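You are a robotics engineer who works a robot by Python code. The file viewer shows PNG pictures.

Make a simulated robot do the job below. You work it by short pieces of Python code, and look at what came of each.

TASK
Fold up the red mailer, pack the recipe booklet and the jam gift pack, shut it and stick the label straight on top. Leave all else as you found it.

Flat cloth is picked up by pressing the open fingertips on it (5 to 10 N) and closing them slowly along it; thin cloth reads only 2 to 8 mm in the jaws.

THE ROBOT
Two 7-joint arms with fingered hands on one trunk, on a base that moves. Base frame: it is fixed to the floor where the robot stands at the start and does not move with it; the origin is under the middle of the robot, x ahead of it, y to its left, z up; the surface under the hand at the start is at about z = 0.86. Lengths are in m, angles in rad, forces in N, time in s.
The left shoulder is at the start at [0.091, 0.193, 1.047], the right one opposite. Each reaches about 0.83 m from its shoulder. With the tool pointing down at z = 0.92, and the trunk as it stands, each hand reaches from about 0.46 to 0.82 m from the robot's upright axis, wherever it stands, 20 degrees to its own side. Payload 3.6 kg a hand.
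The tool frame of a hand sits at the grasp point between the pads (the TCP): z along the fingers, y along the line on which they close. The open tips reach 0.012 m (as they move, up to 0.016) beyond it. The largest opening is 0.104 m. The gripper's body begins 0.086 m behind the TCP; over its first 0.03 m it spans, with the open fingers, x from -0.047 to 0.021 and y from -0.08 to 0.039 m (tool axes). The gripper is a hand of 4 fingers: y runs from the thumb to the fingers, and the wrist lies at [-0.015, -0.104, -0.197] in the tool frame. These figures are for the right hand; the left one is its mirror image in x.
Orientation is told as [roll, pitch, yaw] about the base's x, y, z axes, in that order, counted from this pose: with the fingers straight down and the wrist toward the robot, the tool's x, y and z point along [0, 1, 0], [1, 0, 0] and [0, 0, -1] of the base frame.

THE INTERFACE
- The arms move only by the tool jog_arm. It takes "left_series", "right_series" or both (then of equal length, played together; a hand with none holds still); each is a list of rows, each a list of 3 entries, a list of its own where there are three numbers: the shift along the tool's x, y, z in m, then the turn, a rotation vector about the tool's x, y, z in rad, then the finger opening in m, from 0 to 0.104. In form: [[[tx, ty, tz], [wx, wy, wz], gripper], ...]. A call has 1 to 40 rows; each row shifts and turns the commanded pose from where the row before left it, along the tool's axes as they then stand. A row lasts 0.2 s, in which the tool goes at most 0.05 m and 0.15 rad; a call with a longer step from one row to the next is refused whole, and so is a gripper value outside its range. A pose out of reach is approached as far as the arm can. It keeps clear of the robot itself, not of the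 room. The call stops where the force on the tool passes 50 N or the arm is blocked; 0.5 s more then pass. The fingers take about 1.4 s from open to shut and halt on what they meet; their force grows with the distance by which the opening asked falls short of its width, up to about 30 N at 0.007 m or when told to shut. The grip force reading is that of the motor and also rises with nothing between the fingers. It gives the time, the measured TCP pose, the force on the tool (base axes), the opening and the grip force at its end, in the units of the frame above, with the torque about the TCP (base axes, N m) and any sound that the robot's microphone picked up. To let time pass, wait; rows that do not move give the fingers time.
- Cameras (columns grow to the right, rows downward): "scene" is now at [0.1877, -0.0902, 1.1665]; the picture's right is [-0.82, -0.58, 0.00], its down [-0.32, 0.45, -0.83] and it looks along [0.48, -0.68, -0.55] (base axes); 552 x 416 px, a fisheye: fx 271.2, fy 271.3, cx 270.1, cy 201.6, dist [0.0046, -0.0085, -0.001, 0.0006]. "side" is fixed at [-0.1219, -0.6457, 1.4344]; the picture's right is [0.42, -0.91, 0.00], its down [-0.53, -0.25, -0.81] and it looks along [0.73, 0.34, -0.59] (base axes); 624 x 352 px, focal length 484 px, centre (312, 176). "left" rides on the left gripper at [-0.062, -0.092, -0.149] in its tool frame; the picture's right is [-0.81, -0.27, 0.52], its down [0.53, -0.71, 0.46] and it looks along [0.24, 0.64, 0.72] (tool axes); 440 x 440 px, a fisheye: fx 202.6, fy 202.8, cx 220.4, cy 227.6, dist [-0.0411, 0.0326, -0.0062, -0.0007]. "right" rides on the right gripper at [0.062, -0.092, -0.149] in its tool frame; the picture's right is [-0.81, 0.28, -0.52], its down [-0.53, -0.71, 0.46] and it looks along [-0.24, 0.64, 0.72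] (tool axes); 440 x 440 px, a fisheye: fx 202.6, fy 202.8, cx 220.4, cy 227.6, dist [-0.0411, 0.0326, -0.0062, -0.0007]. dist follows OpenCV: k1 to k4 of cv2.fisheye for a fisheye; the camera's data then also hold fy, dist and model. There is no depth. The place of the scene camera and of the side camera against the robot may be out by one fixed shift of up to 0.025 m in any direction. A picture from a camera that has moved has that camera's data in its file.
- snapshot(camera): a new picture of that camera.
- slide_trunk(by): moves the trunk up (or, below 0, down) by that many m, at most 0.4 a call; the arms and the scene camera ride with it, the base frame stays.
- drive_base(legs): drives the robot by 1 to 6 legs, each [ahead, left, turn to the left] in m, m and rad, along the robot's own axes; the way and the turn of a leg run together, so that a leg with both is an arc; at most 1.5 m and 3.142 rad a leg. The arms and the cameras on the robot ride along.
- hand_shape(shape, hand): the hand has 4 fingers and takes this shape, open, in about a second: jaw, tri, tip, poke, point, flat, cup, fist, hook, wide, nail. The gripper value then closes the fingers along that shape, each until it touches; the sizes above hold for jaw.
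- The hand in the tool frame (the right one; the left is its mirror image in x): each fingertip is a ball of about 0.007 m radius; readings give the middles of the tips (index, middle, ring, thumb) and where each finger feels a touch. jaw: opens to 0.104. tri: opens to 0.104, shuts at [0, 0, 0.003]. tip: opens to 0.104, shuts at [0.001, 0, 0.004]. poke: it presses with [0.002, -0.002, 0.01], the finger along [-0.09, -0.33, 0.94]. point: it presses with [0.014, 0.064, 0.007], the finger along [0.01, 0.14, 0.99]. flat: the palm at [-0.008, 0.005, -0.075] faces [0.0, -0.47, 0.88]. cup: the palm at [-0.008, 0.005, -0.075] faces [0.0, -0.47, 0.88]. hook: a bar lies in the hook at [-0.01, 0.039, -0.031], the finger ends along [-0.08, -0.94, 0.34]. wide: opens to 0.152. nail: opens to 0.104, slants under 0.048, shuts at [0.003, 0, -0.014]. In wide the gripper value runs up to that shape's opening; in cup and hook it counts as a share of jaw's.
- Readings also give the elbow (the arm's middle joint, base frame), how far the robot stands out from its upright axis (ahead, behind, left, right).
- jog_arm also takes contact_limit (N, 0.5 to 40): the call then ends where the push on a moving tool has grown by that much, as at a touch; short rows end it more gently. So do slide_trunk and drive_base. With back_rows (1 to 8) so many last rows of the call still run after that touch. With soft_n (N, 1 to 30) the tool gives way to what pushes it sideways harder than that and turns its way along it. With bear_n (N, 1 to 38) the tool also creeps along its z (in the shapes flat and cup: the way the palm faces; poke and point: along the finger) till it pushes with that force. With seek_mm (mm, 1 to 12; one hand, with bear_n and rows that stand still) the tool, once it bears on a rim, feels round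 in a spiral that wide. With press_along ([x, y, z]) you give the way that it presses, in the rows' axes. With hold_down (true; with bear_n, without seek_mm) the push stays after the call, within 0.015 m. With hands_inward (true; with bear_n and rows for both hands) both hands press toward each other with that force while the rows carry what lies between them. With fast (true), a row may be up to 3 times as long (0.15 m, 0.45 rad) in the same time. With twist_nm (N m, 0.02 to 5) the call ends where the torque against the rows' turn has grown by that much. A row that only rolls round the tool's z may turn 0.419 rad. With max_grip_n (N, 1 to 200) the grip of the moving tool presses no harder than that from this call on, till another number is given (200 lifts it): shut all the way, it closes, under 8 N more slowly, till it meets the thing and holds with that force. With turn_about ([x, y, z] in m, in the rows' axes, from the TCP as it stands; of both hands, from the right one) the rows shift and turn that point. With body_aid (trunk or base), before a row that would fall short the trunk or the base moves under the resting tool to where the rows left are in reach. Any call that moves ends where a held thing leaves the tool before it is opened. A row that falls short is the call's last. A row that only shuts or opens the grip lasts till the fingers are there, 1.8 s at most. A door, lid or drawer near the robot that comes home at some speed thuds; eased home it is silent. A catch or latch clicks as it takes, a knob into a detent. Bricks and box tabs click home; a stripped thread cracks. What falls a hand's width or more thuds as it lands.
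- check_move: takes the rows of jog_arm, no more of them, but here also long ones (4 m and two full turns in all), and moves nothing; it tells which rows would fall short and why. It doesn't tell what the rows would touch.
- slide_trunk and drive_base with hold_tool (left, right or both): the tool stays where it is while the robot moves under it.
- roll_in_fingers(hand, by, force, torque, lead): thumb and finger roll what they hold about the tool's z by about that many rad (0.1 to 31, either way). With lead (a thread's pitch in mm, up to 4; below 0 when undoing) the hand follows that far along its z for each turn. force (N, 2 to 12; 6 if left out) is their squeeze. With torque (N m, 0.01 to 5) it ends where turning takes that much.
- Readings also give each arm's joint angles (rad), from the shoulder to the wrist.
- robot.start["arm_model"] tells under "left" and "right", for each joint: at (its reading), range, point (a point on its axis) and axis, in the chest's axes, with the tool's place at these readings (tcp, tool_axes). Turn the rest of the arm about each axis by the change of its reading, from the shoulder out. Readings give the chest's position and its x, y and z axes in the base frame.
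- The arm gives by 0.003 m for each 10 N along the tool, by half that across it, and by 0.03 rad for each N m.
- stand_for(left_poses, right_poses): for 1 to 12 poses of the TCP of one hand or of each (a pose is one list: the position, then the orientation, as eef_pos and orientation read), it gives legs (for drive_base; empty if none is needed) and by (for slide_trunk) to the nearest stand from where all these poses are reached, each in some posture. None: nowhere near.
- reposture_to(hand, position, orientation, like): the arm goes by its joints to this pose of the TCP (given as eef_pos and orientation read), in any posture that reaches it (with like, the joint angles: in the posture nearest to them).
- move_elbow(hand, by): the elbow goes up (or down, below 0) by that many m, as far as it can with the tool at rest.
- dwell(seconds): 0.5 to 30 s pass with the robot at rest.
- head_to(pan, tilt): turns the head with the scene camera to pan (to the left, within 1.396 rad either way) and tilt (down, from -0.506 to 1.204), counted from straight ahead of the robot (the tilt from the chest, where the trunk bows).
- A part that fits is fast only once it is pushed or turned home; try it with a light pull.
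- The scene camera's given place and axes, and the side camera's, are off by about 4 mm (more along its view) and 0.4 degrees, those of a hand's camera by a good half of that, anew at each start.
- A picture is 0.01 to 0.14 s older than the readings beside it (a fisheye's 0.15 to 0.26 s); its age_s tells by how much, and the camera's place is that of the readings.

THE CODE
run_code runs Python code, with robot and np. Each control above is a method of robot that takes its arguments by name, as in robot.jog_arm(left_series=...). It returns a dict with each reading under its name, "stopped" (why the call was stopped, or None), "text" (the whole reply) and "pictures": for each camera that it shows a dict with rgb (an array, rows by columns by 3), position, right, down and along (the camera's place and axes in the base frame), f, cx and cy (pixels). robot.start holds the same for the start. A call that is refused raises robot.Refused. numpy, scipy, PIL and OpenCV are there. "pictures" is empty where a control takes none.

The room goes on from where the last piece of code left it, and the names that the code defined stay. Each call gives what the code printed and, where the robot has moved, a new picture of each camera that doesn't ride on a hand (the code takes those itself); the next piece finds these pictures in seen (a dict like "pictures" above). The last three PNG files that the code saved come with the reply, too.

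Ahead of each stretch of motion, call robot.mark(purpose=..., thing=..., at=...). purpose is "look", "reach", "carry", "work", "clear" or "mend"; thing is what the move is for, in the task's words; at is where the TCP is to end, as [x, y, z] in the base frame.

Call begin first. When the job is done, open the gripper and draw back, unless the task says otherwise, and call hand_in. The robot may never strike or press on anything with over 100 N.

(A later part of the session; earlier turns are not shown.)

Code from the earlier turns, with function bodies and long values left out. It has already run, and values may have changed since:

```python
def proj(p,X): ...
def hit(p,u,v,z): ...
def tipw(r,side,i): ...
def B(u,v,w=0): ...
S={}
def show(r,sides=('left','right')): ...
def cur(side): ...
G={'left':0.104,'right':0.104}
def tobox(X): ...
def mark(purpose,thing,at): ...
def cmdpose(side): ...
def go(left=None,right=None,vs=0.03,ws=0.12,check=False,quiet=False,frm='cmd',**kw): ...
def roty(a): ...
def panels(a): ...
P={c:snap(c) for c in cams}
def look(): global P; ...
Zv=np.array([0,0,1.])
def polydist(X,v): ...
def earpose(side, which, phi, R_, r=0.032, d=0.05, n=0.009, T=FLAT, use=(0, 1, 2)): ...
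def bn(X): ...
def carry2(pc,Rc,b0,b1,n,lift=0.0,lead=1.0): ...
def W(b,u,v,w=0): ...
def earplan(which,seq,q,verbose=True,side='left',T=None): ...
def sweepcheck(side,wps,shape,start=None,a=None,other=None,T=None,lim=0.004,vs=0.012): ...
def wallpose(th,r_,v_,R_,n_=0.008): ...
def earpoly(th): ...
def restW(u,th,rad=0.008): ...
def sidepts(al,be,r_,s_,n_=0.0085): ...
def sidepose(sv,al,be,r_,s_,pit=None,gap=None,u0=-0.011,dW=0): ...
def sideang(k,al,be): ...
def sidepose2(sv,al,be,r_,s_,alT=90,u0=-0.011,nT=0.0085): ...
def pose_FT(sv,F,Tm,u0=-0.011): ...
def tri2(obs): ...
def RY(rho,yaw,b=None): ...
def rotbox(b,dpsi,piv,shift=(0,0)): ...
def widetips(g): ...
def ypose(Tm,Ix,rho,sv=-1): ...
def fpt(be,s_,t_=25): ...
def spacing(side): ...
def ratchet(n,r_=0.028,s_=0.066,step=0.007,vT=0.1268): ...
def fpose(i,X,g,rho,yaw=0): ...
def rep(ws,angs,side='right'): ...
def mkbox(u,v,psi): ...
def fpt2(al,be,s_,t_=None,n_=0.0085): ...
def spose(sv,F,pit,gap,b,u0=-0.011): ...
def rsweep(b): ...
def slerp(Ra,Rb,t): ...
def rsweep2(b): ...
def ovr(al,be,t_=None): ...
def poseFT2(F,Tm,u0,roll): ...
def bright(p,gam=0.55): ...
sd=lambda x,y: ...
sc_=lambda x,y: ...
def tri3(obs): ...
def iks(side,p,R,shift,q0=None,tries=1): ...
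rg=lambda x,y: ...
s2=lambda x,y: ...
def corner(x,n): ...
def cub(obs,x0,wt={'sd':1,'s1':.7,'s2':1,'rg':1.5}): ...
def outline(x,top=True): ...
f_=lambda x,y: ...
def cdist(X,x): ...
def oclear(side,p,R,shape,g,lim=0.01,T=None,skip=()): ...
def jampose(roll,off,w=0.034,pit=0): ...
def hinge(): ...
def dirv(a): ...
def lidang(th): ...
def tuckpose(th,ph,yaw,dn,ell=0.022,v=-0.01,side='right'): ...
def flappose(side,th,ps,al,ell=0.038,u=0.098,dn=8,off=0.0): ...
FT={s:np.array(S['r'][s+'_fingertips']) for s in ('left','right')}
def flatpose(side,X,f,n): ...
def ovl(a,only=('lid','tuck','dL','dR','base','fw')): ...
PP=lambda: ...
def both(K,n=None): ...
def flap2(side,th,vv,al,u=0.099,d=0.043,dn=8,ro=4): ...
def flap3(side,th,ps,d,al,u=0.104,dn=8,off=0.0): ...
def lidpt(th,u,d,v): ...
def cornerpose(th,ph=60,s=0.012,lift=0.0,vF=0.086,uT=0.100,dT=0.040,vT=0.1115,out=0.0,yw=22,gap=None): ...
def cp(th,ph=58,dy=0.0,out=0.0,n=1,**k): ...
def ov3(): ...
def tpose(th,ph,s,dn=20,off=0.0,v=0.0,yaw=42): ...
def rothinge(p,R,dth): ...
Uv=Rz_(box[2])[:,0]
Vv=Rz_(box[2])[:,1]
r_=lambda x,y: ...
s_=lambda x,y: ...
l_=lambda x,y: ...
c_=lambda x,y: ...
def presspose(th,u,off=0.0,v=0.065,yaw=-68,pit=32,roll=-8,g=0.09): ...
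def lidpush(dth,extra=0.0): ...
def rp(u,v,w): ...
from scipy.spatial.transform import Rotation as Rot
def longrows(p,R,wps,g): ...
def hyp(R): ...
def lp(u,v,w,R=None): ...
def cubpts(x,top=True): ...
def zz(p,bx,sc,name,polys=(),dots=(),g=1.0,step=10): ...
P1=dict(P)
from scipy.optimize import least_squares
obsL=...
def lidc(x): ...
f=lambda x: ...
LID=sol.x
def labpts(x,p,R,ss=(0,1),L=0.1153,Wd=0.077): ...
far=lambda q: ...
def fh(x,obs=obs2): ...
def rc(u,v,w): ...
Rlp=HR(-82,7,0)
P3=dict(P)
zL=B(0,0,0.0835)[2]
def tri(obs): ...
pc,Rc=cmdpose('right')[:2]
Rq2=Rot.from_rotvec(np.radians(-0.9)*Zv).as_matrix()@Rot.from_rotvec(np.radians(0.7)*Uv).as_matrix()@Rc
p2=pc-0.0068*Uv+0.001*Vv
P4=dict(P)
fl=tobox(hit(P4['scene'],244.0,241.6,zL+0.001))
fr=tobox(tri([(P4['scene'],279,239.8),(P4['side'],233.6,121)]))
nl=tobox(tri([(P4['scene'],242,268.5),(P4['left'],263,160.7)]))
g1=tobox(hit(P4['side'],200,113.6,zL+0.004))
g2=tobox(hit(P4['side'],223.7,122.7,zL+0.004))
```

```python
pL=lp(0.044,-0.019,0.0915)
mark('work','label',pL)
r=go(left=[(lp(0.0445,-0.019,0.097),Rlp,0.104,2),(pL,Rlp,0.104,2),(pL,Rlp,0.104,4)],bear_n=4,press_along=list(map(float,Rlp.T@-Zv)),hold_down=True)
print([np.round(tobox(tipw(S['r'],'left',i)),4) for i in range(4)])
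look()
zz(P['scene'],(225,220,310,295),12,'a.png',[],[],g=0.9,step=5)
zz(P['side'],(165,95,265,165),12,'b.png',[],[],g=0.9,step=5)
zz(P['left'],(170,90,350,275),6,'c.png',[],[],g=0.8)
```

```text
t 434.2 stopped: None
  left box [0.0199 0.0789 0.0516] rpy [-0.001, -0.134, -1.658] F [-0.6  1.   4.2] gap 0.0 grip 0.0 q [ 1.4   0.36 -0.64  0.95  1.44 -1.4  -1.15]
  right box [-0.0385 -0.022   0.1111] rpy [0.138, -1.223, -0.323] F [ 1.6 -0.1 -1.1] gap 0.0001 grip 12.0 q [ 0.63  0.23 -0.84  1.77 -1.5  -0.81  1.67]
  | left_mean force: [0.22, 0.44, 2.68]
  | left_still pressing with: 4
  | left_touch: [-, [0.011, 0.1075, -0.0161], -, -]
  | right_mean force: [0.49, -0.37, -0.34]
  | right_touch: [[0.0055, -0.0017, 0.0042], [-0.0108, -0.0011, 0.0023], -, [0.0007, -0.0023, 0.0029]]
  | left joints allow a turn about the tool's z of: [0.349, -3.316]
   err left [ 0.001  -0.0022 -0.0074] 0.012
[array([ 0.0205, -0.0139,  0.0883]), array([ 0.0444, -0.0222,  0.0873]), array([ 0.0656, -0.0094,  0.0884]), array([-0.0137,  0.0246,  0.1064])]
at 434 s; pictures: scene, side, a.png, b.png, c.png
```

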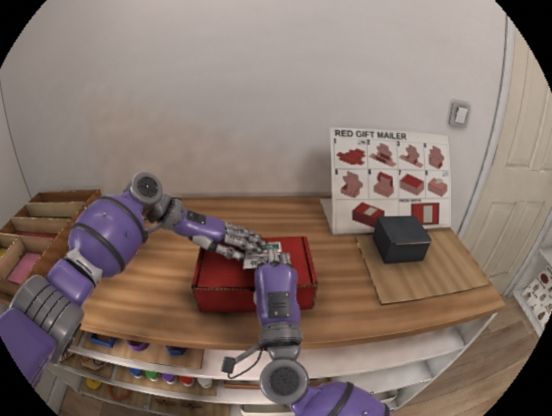

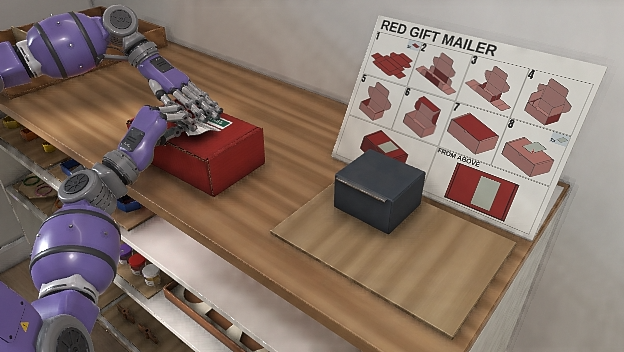

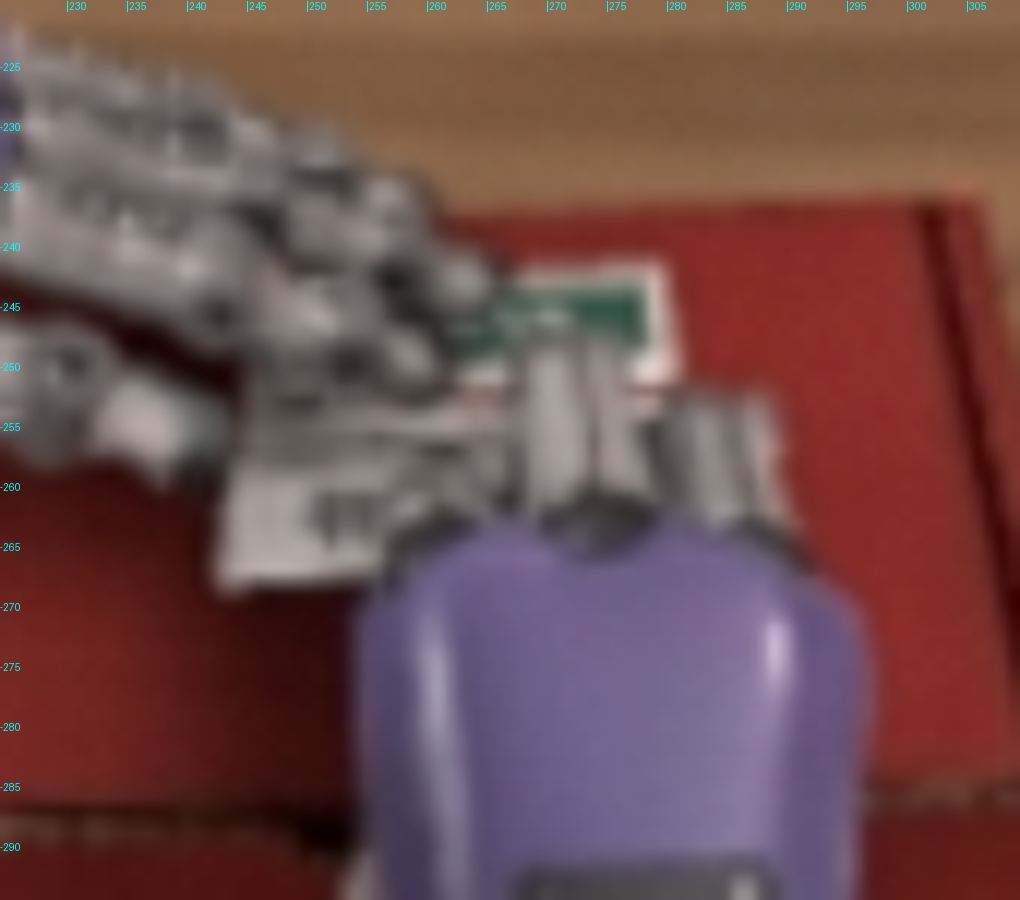

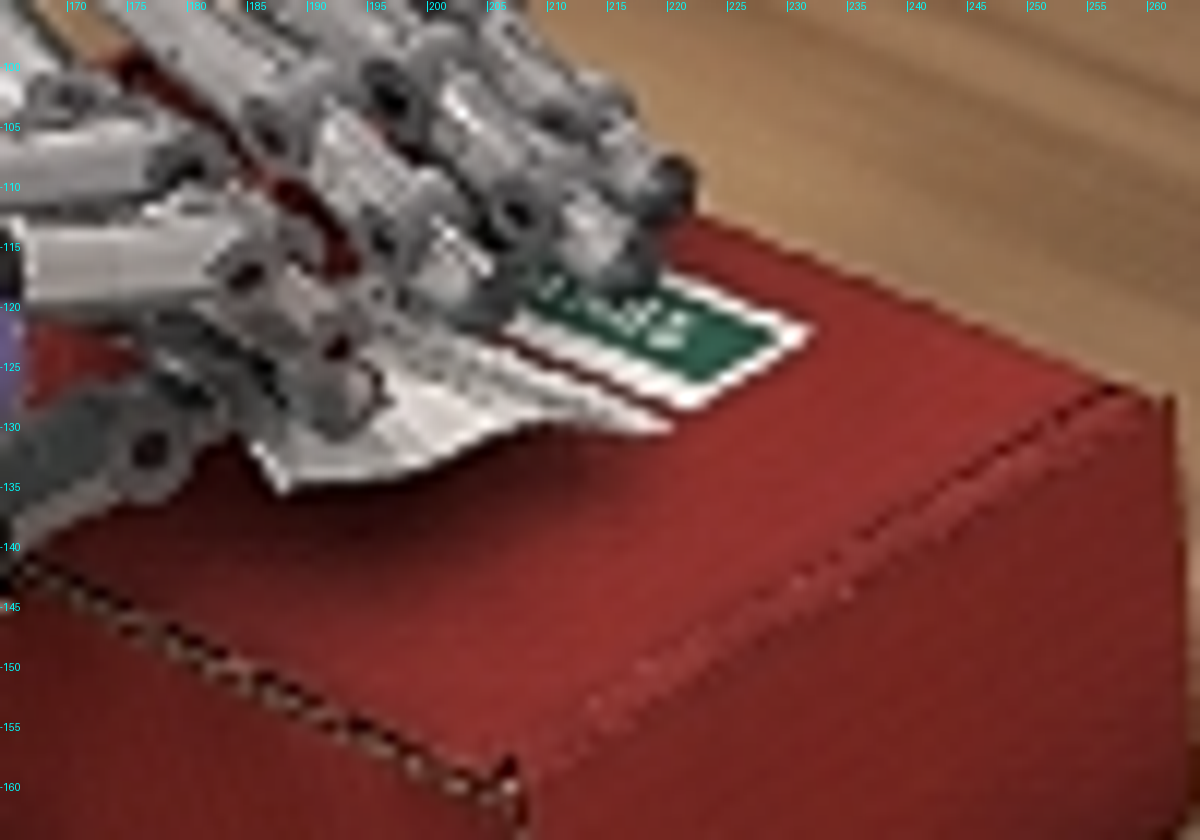

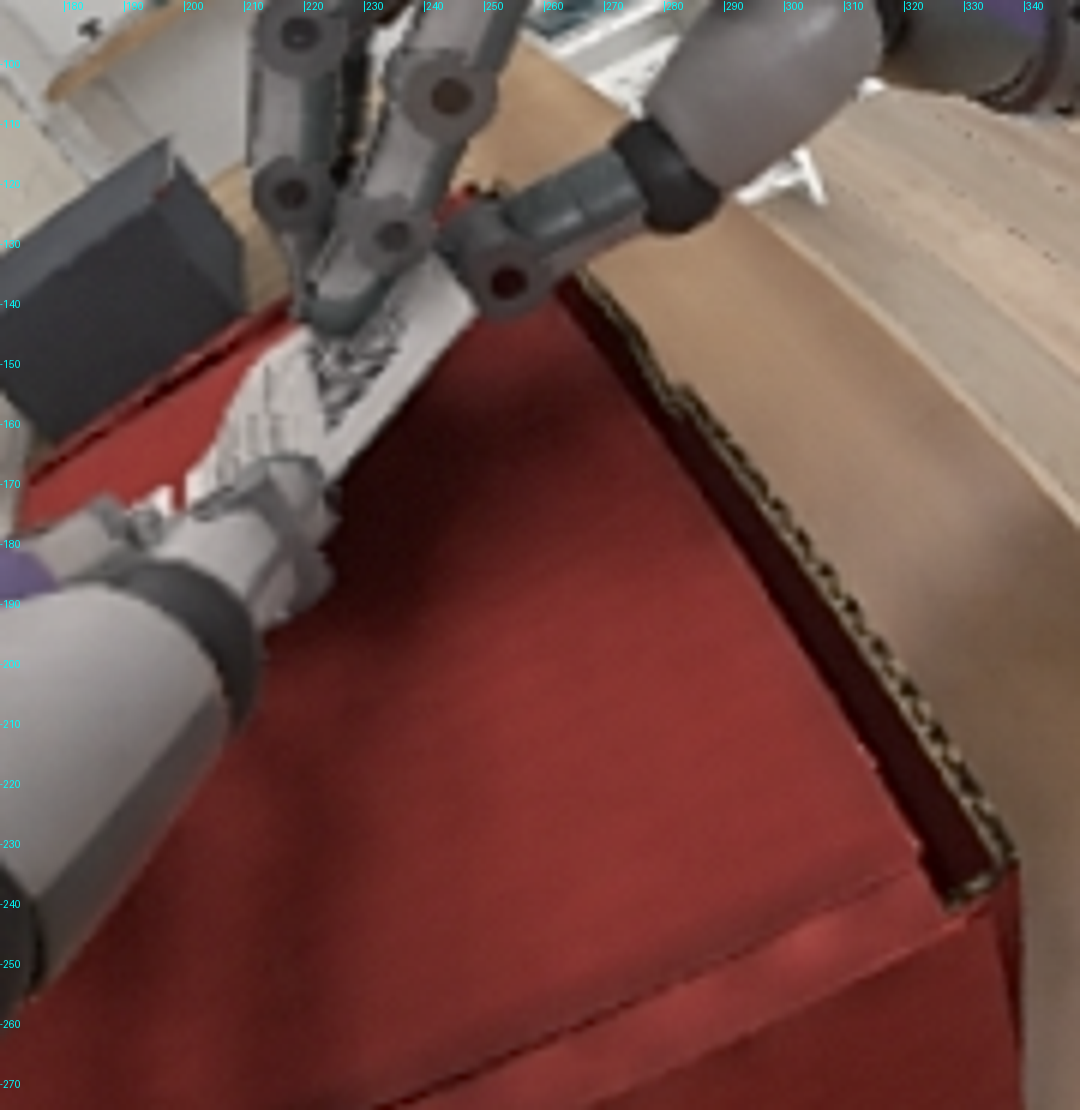

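```python
pc,Rc=cmdpose('right')[:2]
p2=pc-0.05*Uv+0.001*Zv
mark('clear','label',p2)
r=go(right=[(pc,Rc,0.011,1),(pc-0.012*Uv,Rc,0.011,2),(pc-0.032*Uv,Rc,0.012,2),(p2,Rc,0.014,2)])
look()
zz(P['scene'],(225,220,310,295),12,'a.png',[],[],g=0.9,step=5)
zz(P['side'],(160,95,260,165),12,'b.png',[],[],g=0.9,step=5)
zz(P['left'],(170,90,350,275),6,'c.png',[],[],g=0.8)
```

```text
t 437.0 stopped: None
  left box [0.0189 0.0793 0.0543] rpy [0.002, -0.139, -1.675] F [-1.7 -0.3  5. ] gap 0.0 grip 0.0 q [ 1.41  0.36 -0.64  0.94  1.44 -1.4  -1.17]
  right box [-0.0902 -0.0225  0.1139] rpy [0.136, -1.224, -0.325] F [ 1.   0.  -0.2] gap 0.0139 grip 0.2 q [ 0.51  0.27 -0.87  1.93 -1.54 -0.85  1.61]
  | left_still pressing with: 4
  | left_touch: [-, [0.0105, 0.1054, -0.0141], -, -]
  | right_touch: [-, -, -, [0.0002, -0.0064, 0.0026]]
  | right joints allow a turn about the tool's z of: [1.047, -4.363]
   err right [-0.0008 -0.0012  0.0017] 0.003
at 437 s; pictures: scene, side, a.png, b.png, c.png
```

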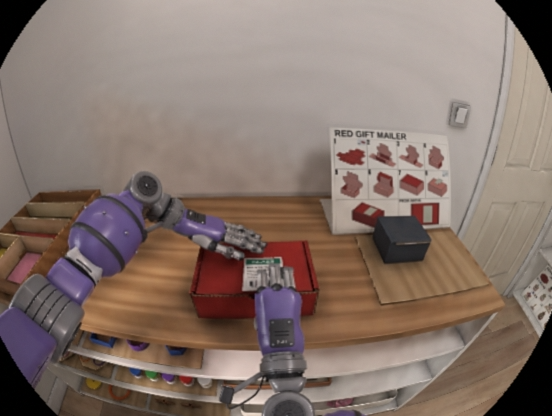

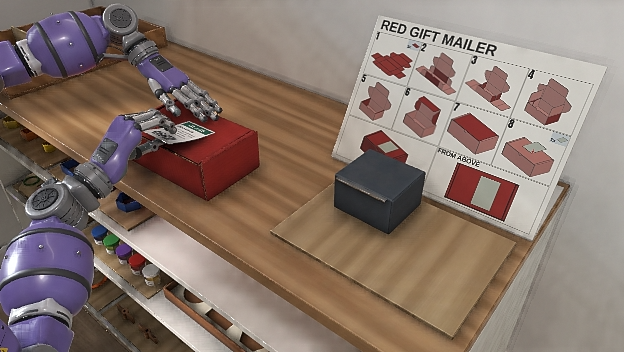

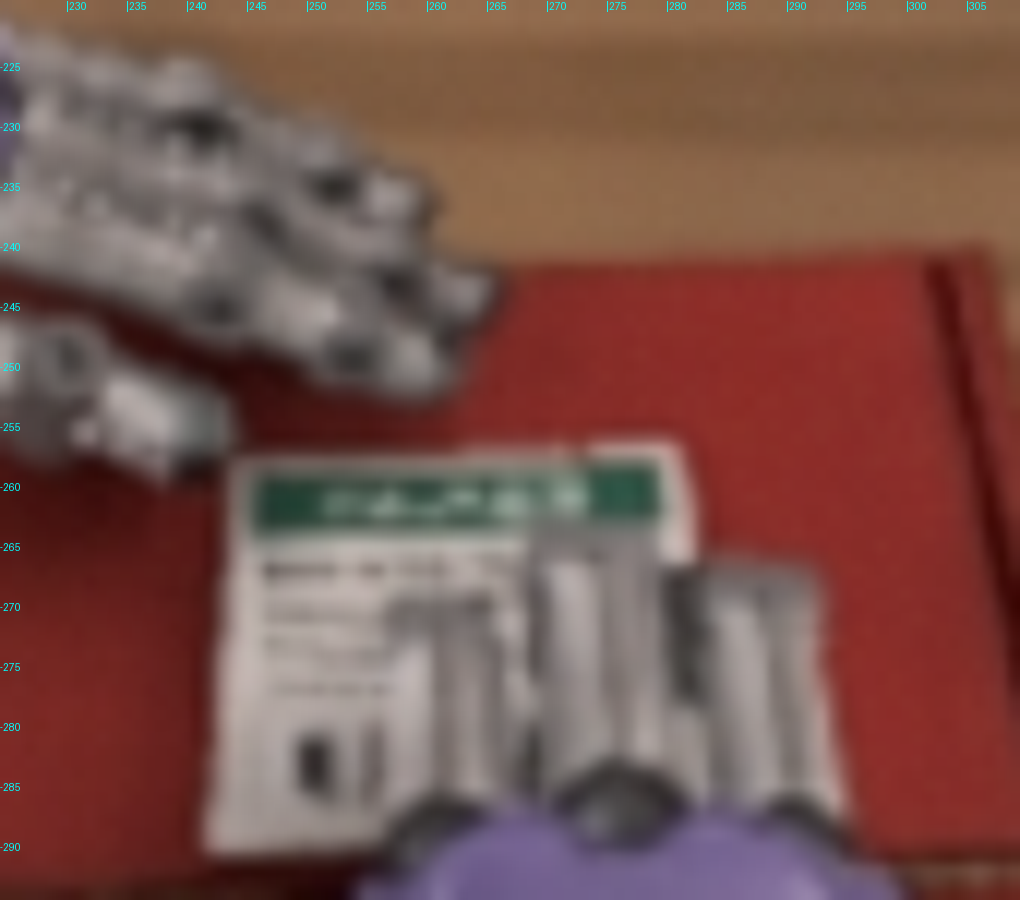

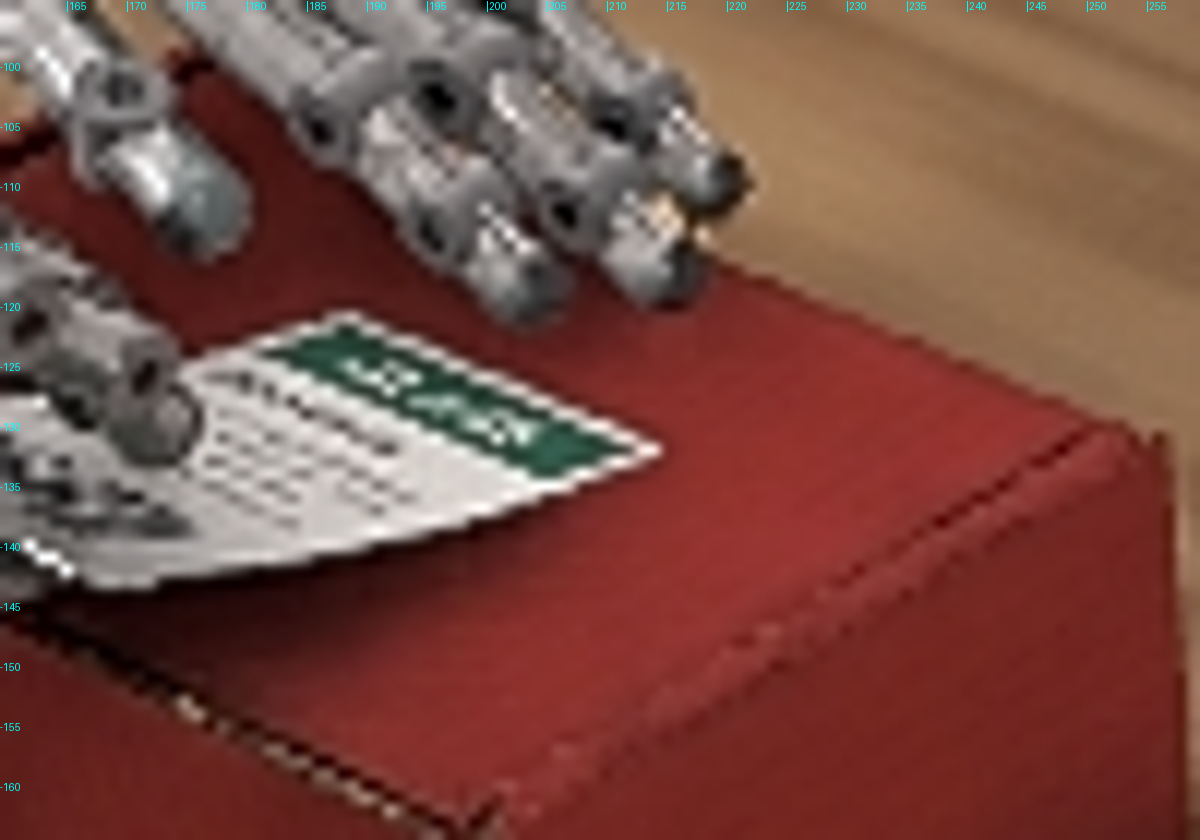

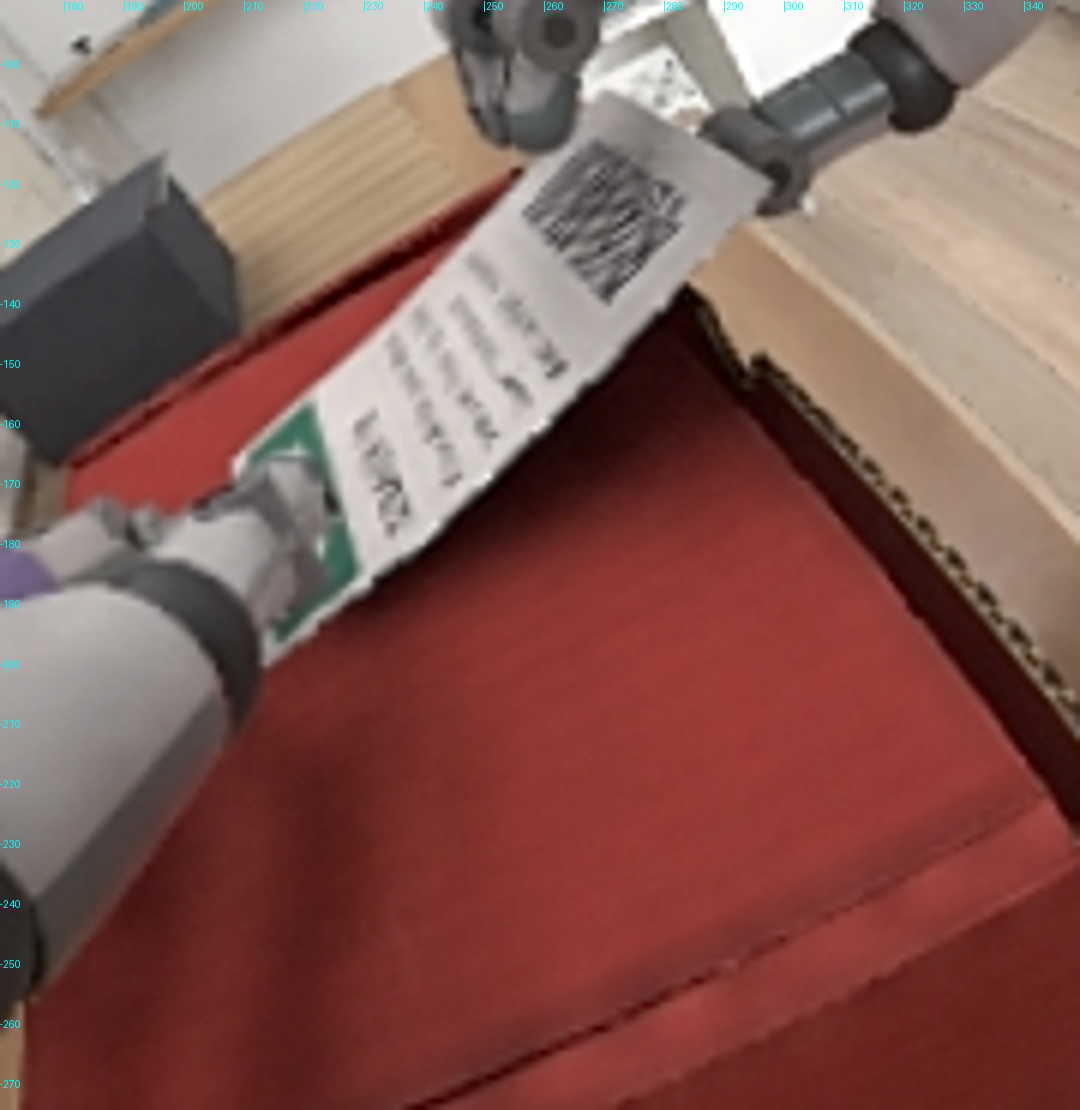

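```python
P5=dict(P); r5=S['r']
print('TCP',np.round(tobox(cur('right')[0]),4))
print('near-left',np.round(tobox(tri([(P5['scene'],241.5,290.5),(P5['left'],298.8,119.7)])),4))
print('near-right',np.round(tobox(tri([(P5['side'],166.5,143.3),(P5['left'],269,104.5)])),4))
print('far-left',np.round(tobox(tri([(P5['scene'],243.2,257.3),(P5['side'],188,120.2)])),4))
print('far-right',np.round(tobox(tri([(P5['scene'],281,255.8),(P5['side'],215,131.8),(P5['left'],208,166.5)])),4))
print('thumb joint before opening',np.round(tobox(tri([(P4['left'],264.2,151.5),(P4['side'],177,132)])),4))
print('right tips',[np.round(tobox(tipw(r5,'right',i)),4) for i in range(4)])
print('left tips',[np.round(tobox(tipw(r5,'left',i)),4) for i in range(4)])
print(r5['text'])
zz(P5['right'],(110,200,290,350),7,'a.png',[],[tipw(r5,'right',3)],g=0.6)
zz(P5['side'],(105,95,275,210),7,'b.png',[lidc(LID)],[],g=0.8)
zz(P5['scene'],(183,228,325,325),9,'c.png',[lidc(LID)],[],g=0.7)
```

```text
TCP [-0.0902 -0.0225  0.1139]
near-left [-0.1054  0.0173  0.1107]
near-right [-0.1017 -0.0555  0.1117]
far-left [0.0067 0.0202 0.0843]
far-right [ 0.0087 -0.057   0.0831]
thumb joint before opening [-0.0568 -0.0218  0.0988]
right tips [array([-0.0815, -0.0168,  0.1262]), array([-0.0814, -0.0335,  0.1254]), array([-0.0843, -0.0513,  0.125 ]), array([-0.0923, -0.0217,  0.1   ])]
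left tips [array([ 0.0178, -0.0132,  0.0914]), array([ 0.042 , -0.0199,  0.087 ]), array([ 0.0632, -0.009 ,  0.0916]), array([-0.0159,  0.0259,  0.1092])]
time_s: 437.0
left_eef_pos: [0.582, -0.0096, 0.9171]
left_orientation: [0.002, -0.139, -1.675]
left_wrist_force: [-1.7, 0.1, 5.0]
left_still pressing with: 4
left_torque: [-0.48, -0.07, -0.27]
left_finger_gap: 0.0
left_grip_force: 0.0
left_shape: flat
left_fingertips: [[-0.0125, 0.096, -0.0241], [0.0107, 0.1049, -0.0183], [0.0331, 0.0974, -0.024], [-0.041, 0.0559, -0.0477]]
left_touch: [-, [0.0105, 0.1054, -0.0141], -, -]
left_joint angles: [1.412, 0.363, -0.639, 0.941, 1.445, -1.405, -1.173]
left_elbow: [0.3491, 0.244, 1.0767]
right_eef_pos: [0.4527, -0.0841, 0.9767]
right_orientation: [0.136, -1.224, -0.325]
right_wrist_force: [1.0, -0.2, -0.2]
right_torque: [0.0, -0.01, 0.02]
right_finger_gap: 0.0139
right_grip_force: 0.2
right_shape: jaw
right_fingertips: [[0.006, 0.0143, 0.0043], [-0.0107, 0.0142, 0.0039], [-0.0284, 0.0134, 0.0005], [0.0002, -0.0138, 0.0027]]
right_touch: [-, -, -, [0.0002, -0.0064, 0.0026]]
right_joint angles: [0.508, 0.269, -0.867, 1.927, -1.541, -0.852, 1.607]
right_elbow: [0.0021, -0.2255, 0.9159]
right joints allow a turn about the tool's z of: [1.047, -4.363]
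trunk travel left (down, up): [-0.446, 0.09]
robot x, y, heading: [-0.0332, 0.0493, -0.256]
stands out: [0.666, 0.26, 0.361, 0.322]
chest position: [0.0025, 0.0368, 1.2246]
chest axes: [[0.8858, -0.234, -0.4009], [0.2554, 0.9668, 0.0], [0.3876, -0.1023, 0.9161]]
head pan, tilt: [-0.002, 0.552]
at 437 s; pictures: a.png, b.png, c.png
```

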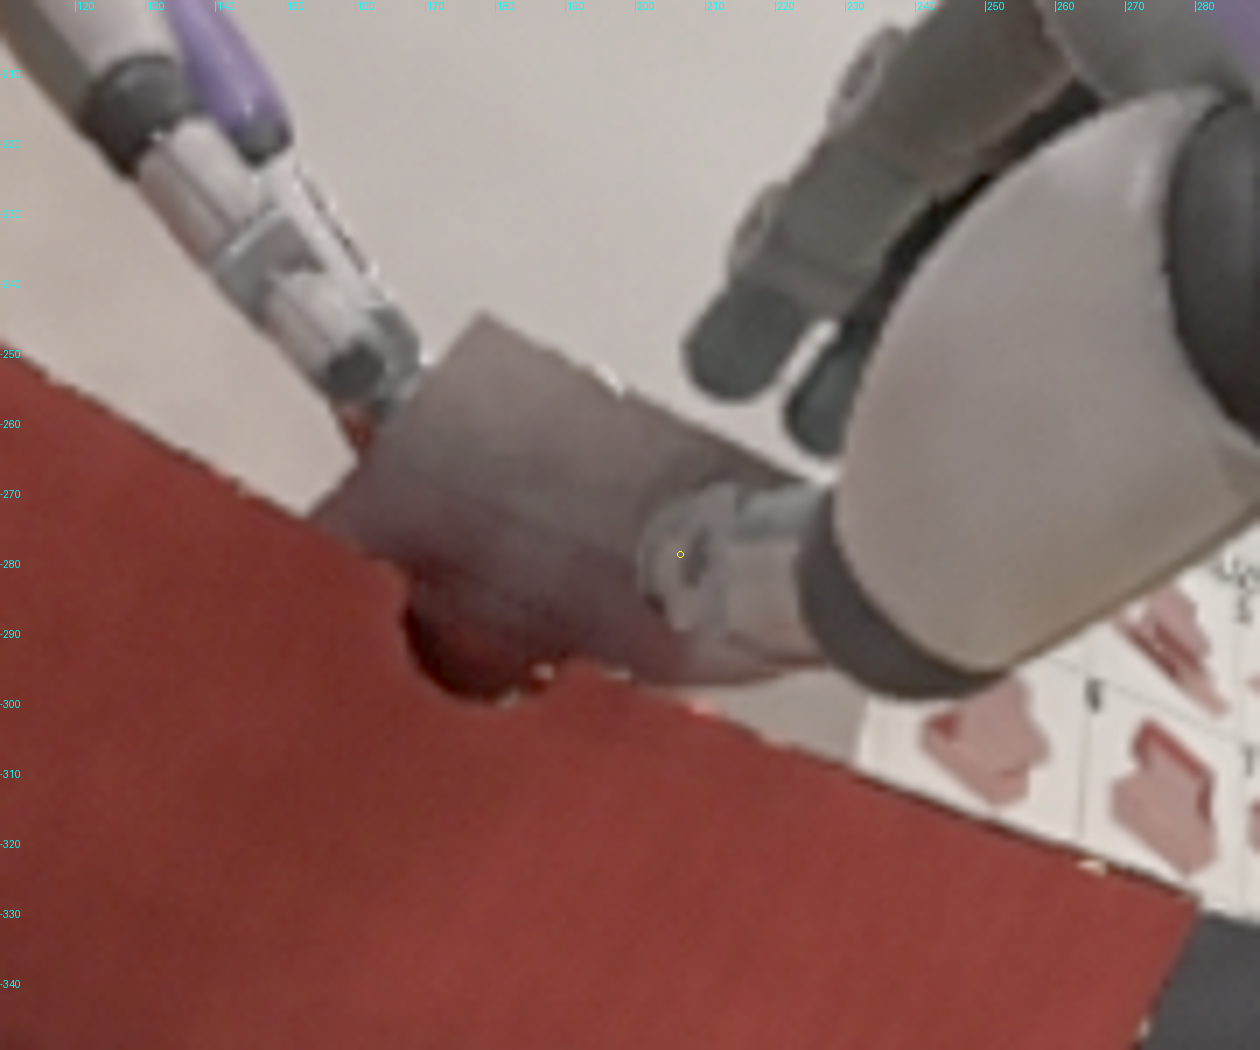

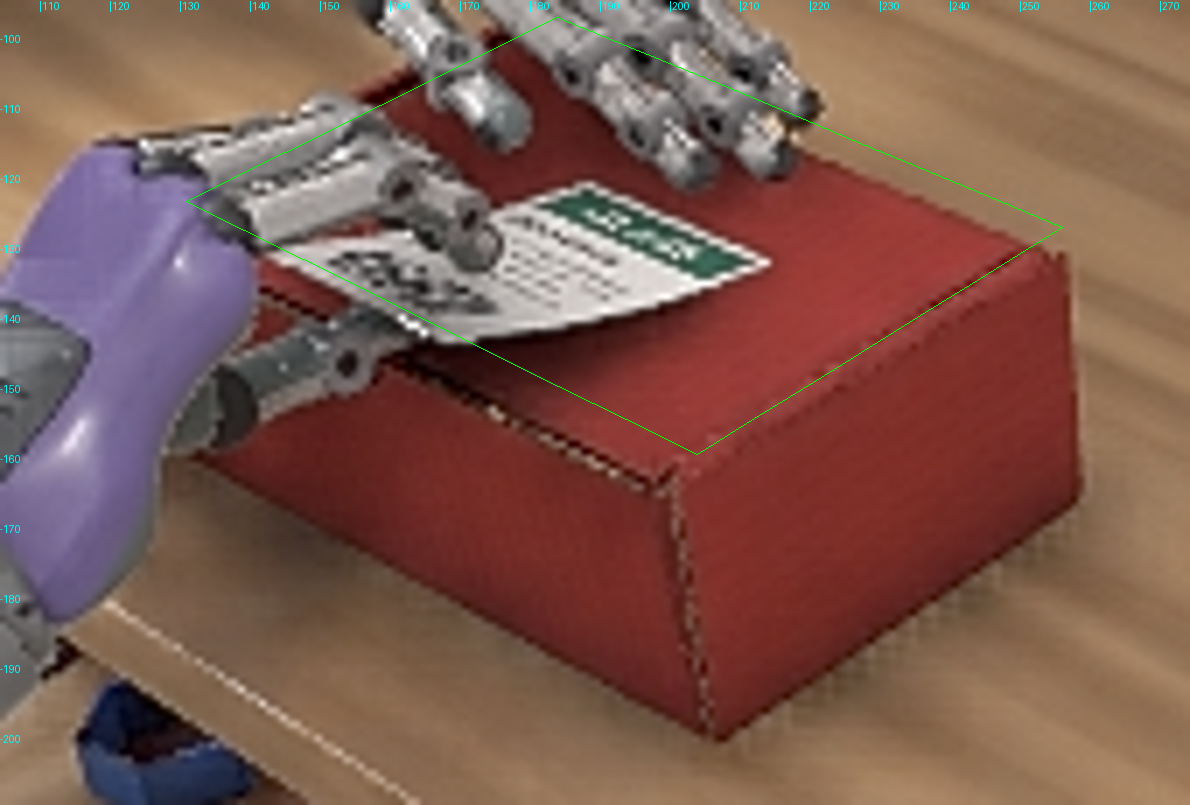

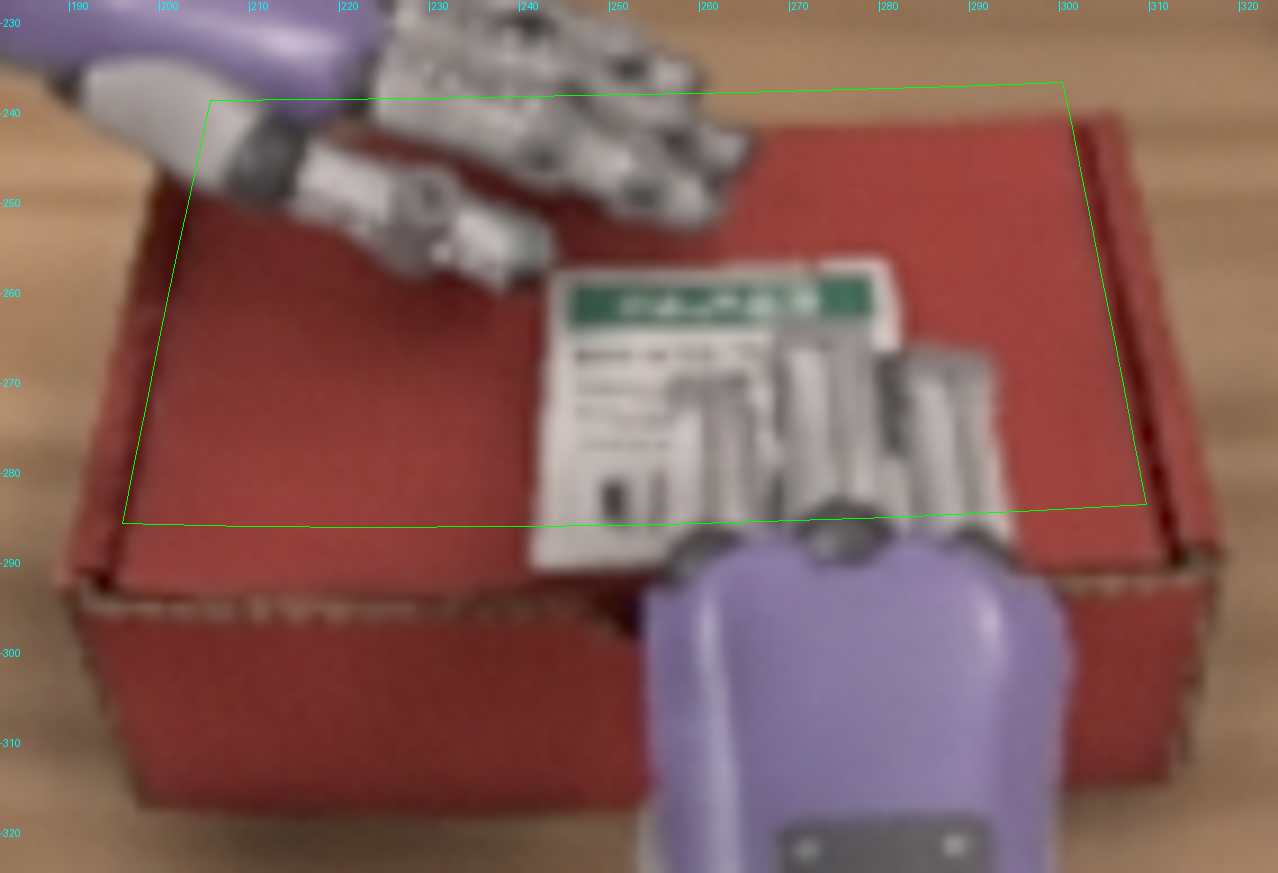

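```python
LID0=LID.copy()
d0={(c,i):np.ravel(proj(P1[c],lidc(LID0)[i]))[:2]-np.array([a,b]) for c,i,a,b in obsL}
def refit(Pp,obs):
    f=lambda y:np.concatenate([np.ravel(proj(Pp[c],lidc(np.r_[y,LID0[3:]])[i]))[:2]-np.array([a,b])-d0.get((c,i),0) for c,i,a,b in obs])
    s=least_squares(f,LID0[:3]); print(np.round(s.x,4),np.round(s.fun,1)); return np.r_[s.x,LID0[3:]]
LID=refit(P5,[('side',1,196.3,163.3),('side',2,250.7,130.3),('scene',0,195.2,292.6),('scene',1,311.7,290.3),('scene',2,302,240.6)])
def Bl(u,v,w):
    c,s=np.cos(np.radians(LID[2])),np.sin(np.radians(LID[2]))
    return B(LID[0]+c*u-s*v,LID[1]+s*u+c*v,w)
def tolid(X):
    b=tobox(X); c,s=np.cos(np.radians(LID[2])),np.sin(np.radians(LID[2])); d=b[:2]-LID[:2]
    return np.array([c*d[0]+s*d[1],-s*d[0]+c*d[1],b[2]])
for nm,X in (('TCP',cur('right')[0]),('fl',B(0.0067,0.0202,0.0843)),('fr',B(0.0087,-0.057,0.083)),('nl',B(-0.1054,0.0173,0.11)),('nr',B(-0.1017,-0.0555,0.11))): print(nm,np.round(tolid(X),4))
for k in panels: 
    try: print(k, np.round(np.ptp(np.array(panels[k]),axis=0),3))
    except Exception as e: print(k,type(panels[k]))
```

```text
[-0.0145 -0.      0.4858] [-0.1 -0.1  0.1 -0.4  0.2  0.1 -0.1  0.3  0.1 -0.1]
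TCP [-0.0759 -0.0218  0.1139]
fl [0.0214 0.02   0.0843]
fr [ 0.0227 -0.0572  0.083 ]
nl [-0.0908  0.0181  0.11  ]
nr [-0.0877 -0.0547  0.11  ]
Traceback (most recent call last):
  File "code210", line 14, in <module>
    for k in panels:
             ^^^^^^
TypeError: 'function' object is not iterable
at 437 s; pictures: none, as the robot has not moved
```

```python
def lpl(u,v,w,R=None):
    R=Rlp if R is None else R
    return Bl(u,v,w)-R@FT['left'][1]
pR=Bl(-0.0412,-0.0215,0.1115)
mark('mend','label',pR)
S['r']=robot.jog_arm(right_series=[[[0,0,0],[0,0,0],0.0]],max_grip_n=3); G['right']=0.0
show(S['r'])
pc,Rc=cmdpose('right')[:2]; pl,Rl=cur('left')[:2]
print(np.round(tolid(pc),4),np.round(tolid(cur('right')[0]),4))
look()
print('near-left',np.round(tolid(tri([(P['scene'],241.5,290.5),(P['left'],298.8,119.7)])),4))
zz(P['right'],(110,200,290,350),7,'a.png',[],[],g=0.6)
zz(P['side'],(135,105,235,165),12,'b.png',[],[],g=0.9,step=5)
zz(P['scene'],(225,235,310,300),12,'c.png',[],[],g=0.9,step=5)
```

```text
t 438.3 stopped: None
  left box [0.019  0.0791 0.0546] rpy [-0.001, -0.134, -1.671] F [-2.1  0.4  3.3] gap 0.0 grip 0.1 q [ 1.41  0.36 -0.64  0.94  1.44 -1.4  -1.17]
  right box [-0.09   -0.0224  0.114 ] rpy [0.136, -1.224, -0.325] F [ 0.  -0.1 -0.4] gap 0.0016 grip 2.3 q [ 0.51  0.27 -0.87  1.93 -1.54 -0.85  1.61]
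  | left_mean force: [-1.8, 0.64, 3.69]
  | left_still pressing with: 4
  | left_touch: [-, [0.0105, 0.1054, -0.0139], -, -]
  | right_mean force: [0.09, -0.1, -0.11]
  | right_touch: [[0.0063, -0.0009, 0.0023], [-0.0111, -0.0018, 0.003], -, [-0.0007, -0.0018, 0.0028]]
  | right joints allow a turn about the tool's z of: [1.047, -4.363]
[-0.0745 -0.0208  0.1124] [-0.0757 -0.0218  0.114 ]
near-left [-0.0907  0.0176  0.1119]
at 438 s; pictures: scene, side, a.png, b.png, c.png
```

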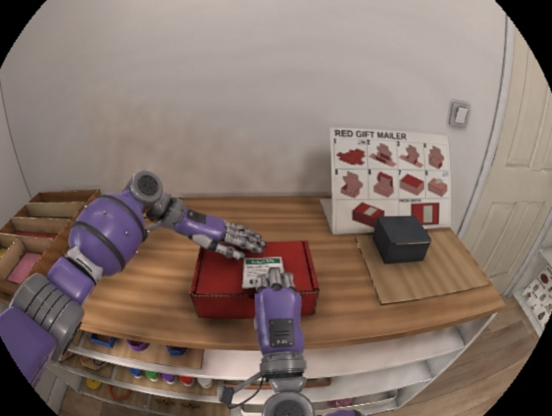

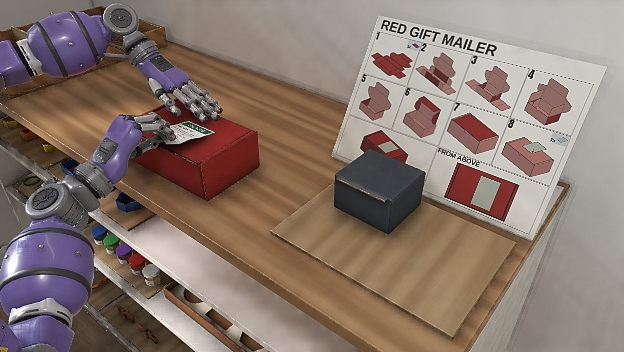

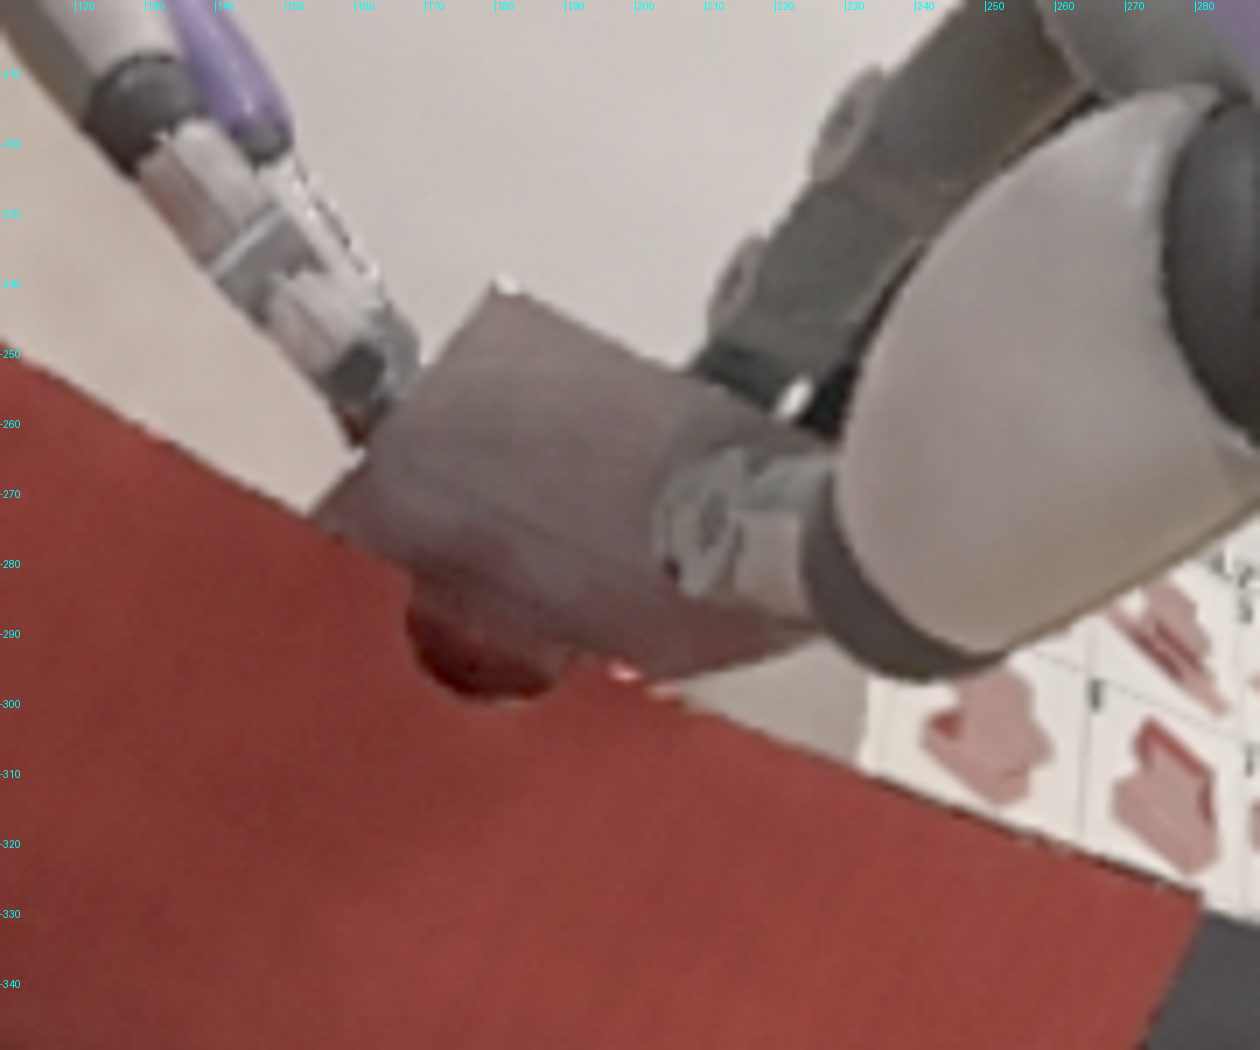

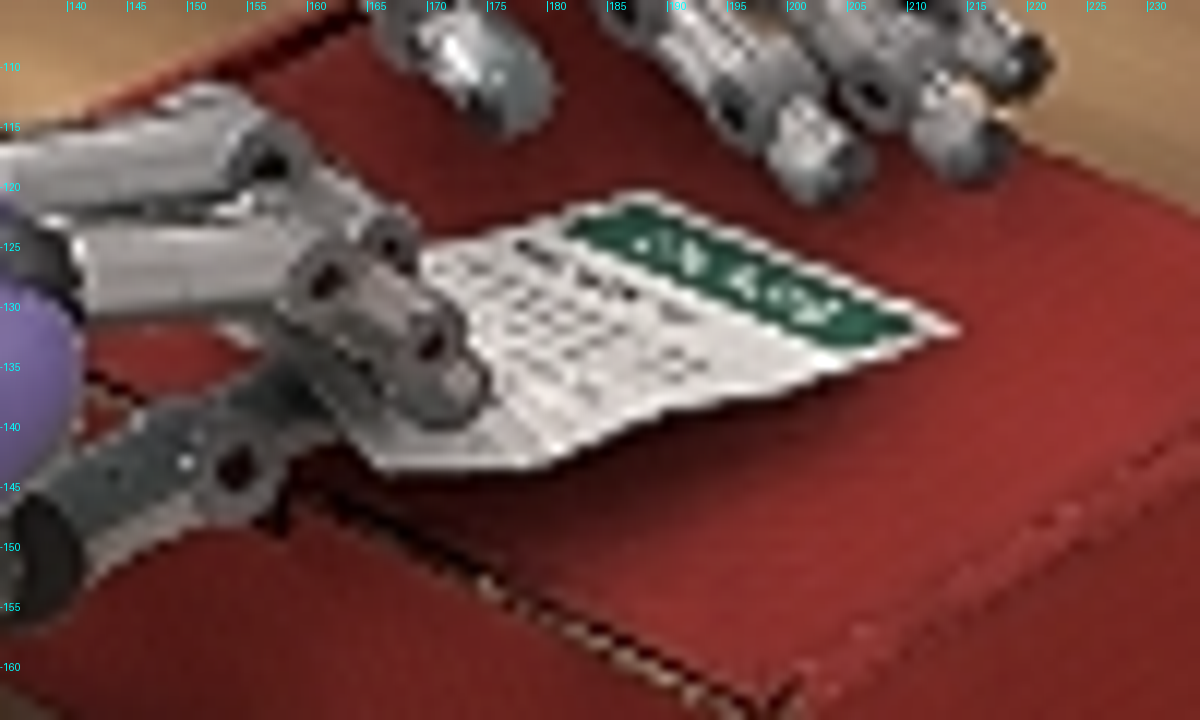

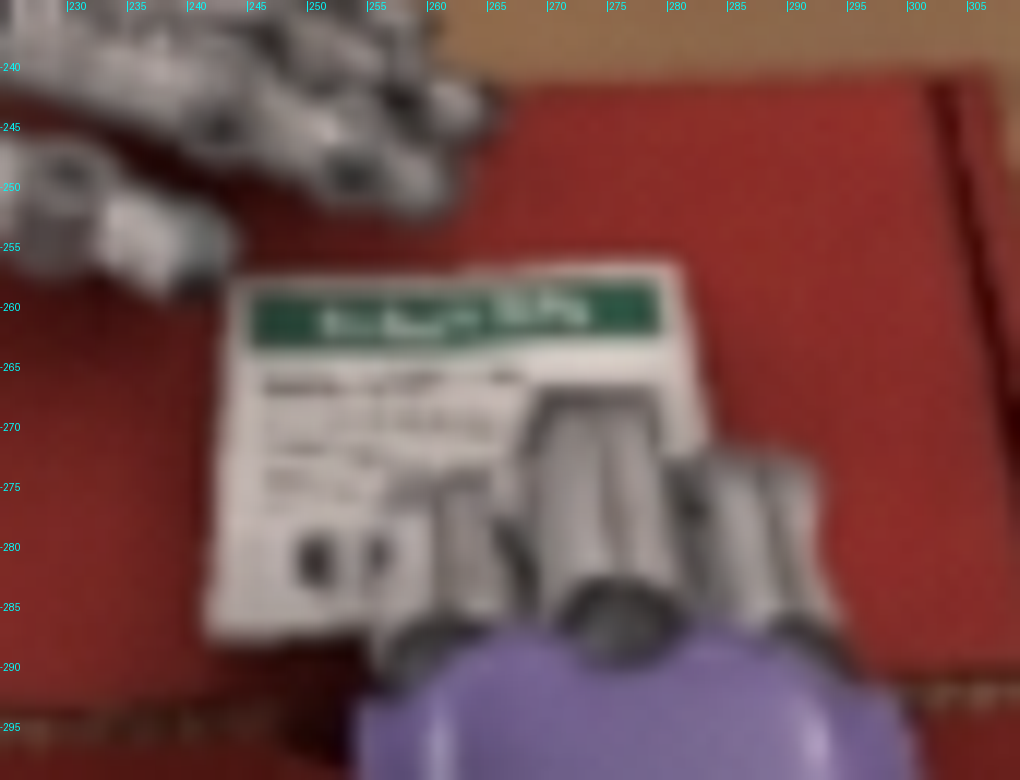

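```python
pc,Rc=cmdpose('right')[:2]; pl,Rl=cur('left')[:2]
Ul=Bl(1,0,0)-Bl(0,0,0); Vl=Bl(0,1,0)-Bl(0,0,0)
pR=pc+0.0352*Ul-0.0015*Zv
wr=[(pc+0.001*Zv,Rc,0.0,2),(pc+0.008*Ul+0.016*Zv,Rc,0.0,2),(pc+0.026*Ul+0.020*Zv,Rc,0.0,2),(pc+0.037*Ul+0.010*Zv,Rc,0.0,2),(pR,Rc,0.0,2)]
wl=[(pl+0.025*Zv,Rlp,0.104,2),(lpl(0.046,-0.016,0.130),Rlp,0.104,3),(lpl(0.040,-0.017,0.128),Rlp,0.104,3),(lpl(0.038,-0.017,0.116),Rlp,0.104,2)]
mark('mend','label',pR)
r=go(left=wl,right=wr)
look(); P6=dict(P)
print(np.round(tolid(cur('right')[0]),4),[np.round(tolid(tipw(r,'left',i)),4) for i in range(4)])
zz(P['scene'],(225,225,315,300),12,'a.png',[],[],g=0.9,step=5)
zz(P['side'],(155,95,255,165),12,'b.png',[],[],g=0.9,step=5)
zz(P['left'],(170,100,350,275),6,'c.png',[],[],g=0.8)
```

```text
t 440.8 stopped: None
  left box [-0.002   0.084   0.0842] rpy [-0.006, -0.121, -1.666] F [0.9 0.7 0. ] gap 0.0 grip 0.0 q [ 1.38  0.43 -0.62  1.15  1.44 -1.45 -1.02]
  right box [-0.0549 -0.0217  0.1113] rpy [0.136, -1.224, -0.325] F [-0.5  0.5 -0.3] gap 0.0009 grip 2.7 q [ 0.59  0.24 -0.85  1.82 -1.51 -0.82  1.64]
  | right_touch: [[0.006, -0.002, 0.0029], [-0.0095, -0.0006, 0.003], -, [0.0008, -0.0013, 0.0029]]
  | left joints allow a turn about the tool's z of: [0.698, -3.491]
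  | right joints allow a turn about the tool's z of: [1.222, -4.014]
   err left [-0.0006  0.0007  0.0007] 0.009
   err right [-0.0013 -0.0005  0.0004] 0.005
[-0.0406 -0.0213  0.1113] [array([ 0.0124, -0.0092,  0.1198]), array([ 0.0373, -0.017 ,  0.1158]), array([ 0.0578, -0.005 ,  0.1196]), array([-0.021 ,  0.0296,  0.1385])]
at 441 s; pictures: scene, side, a.png, b.png, c.png
```

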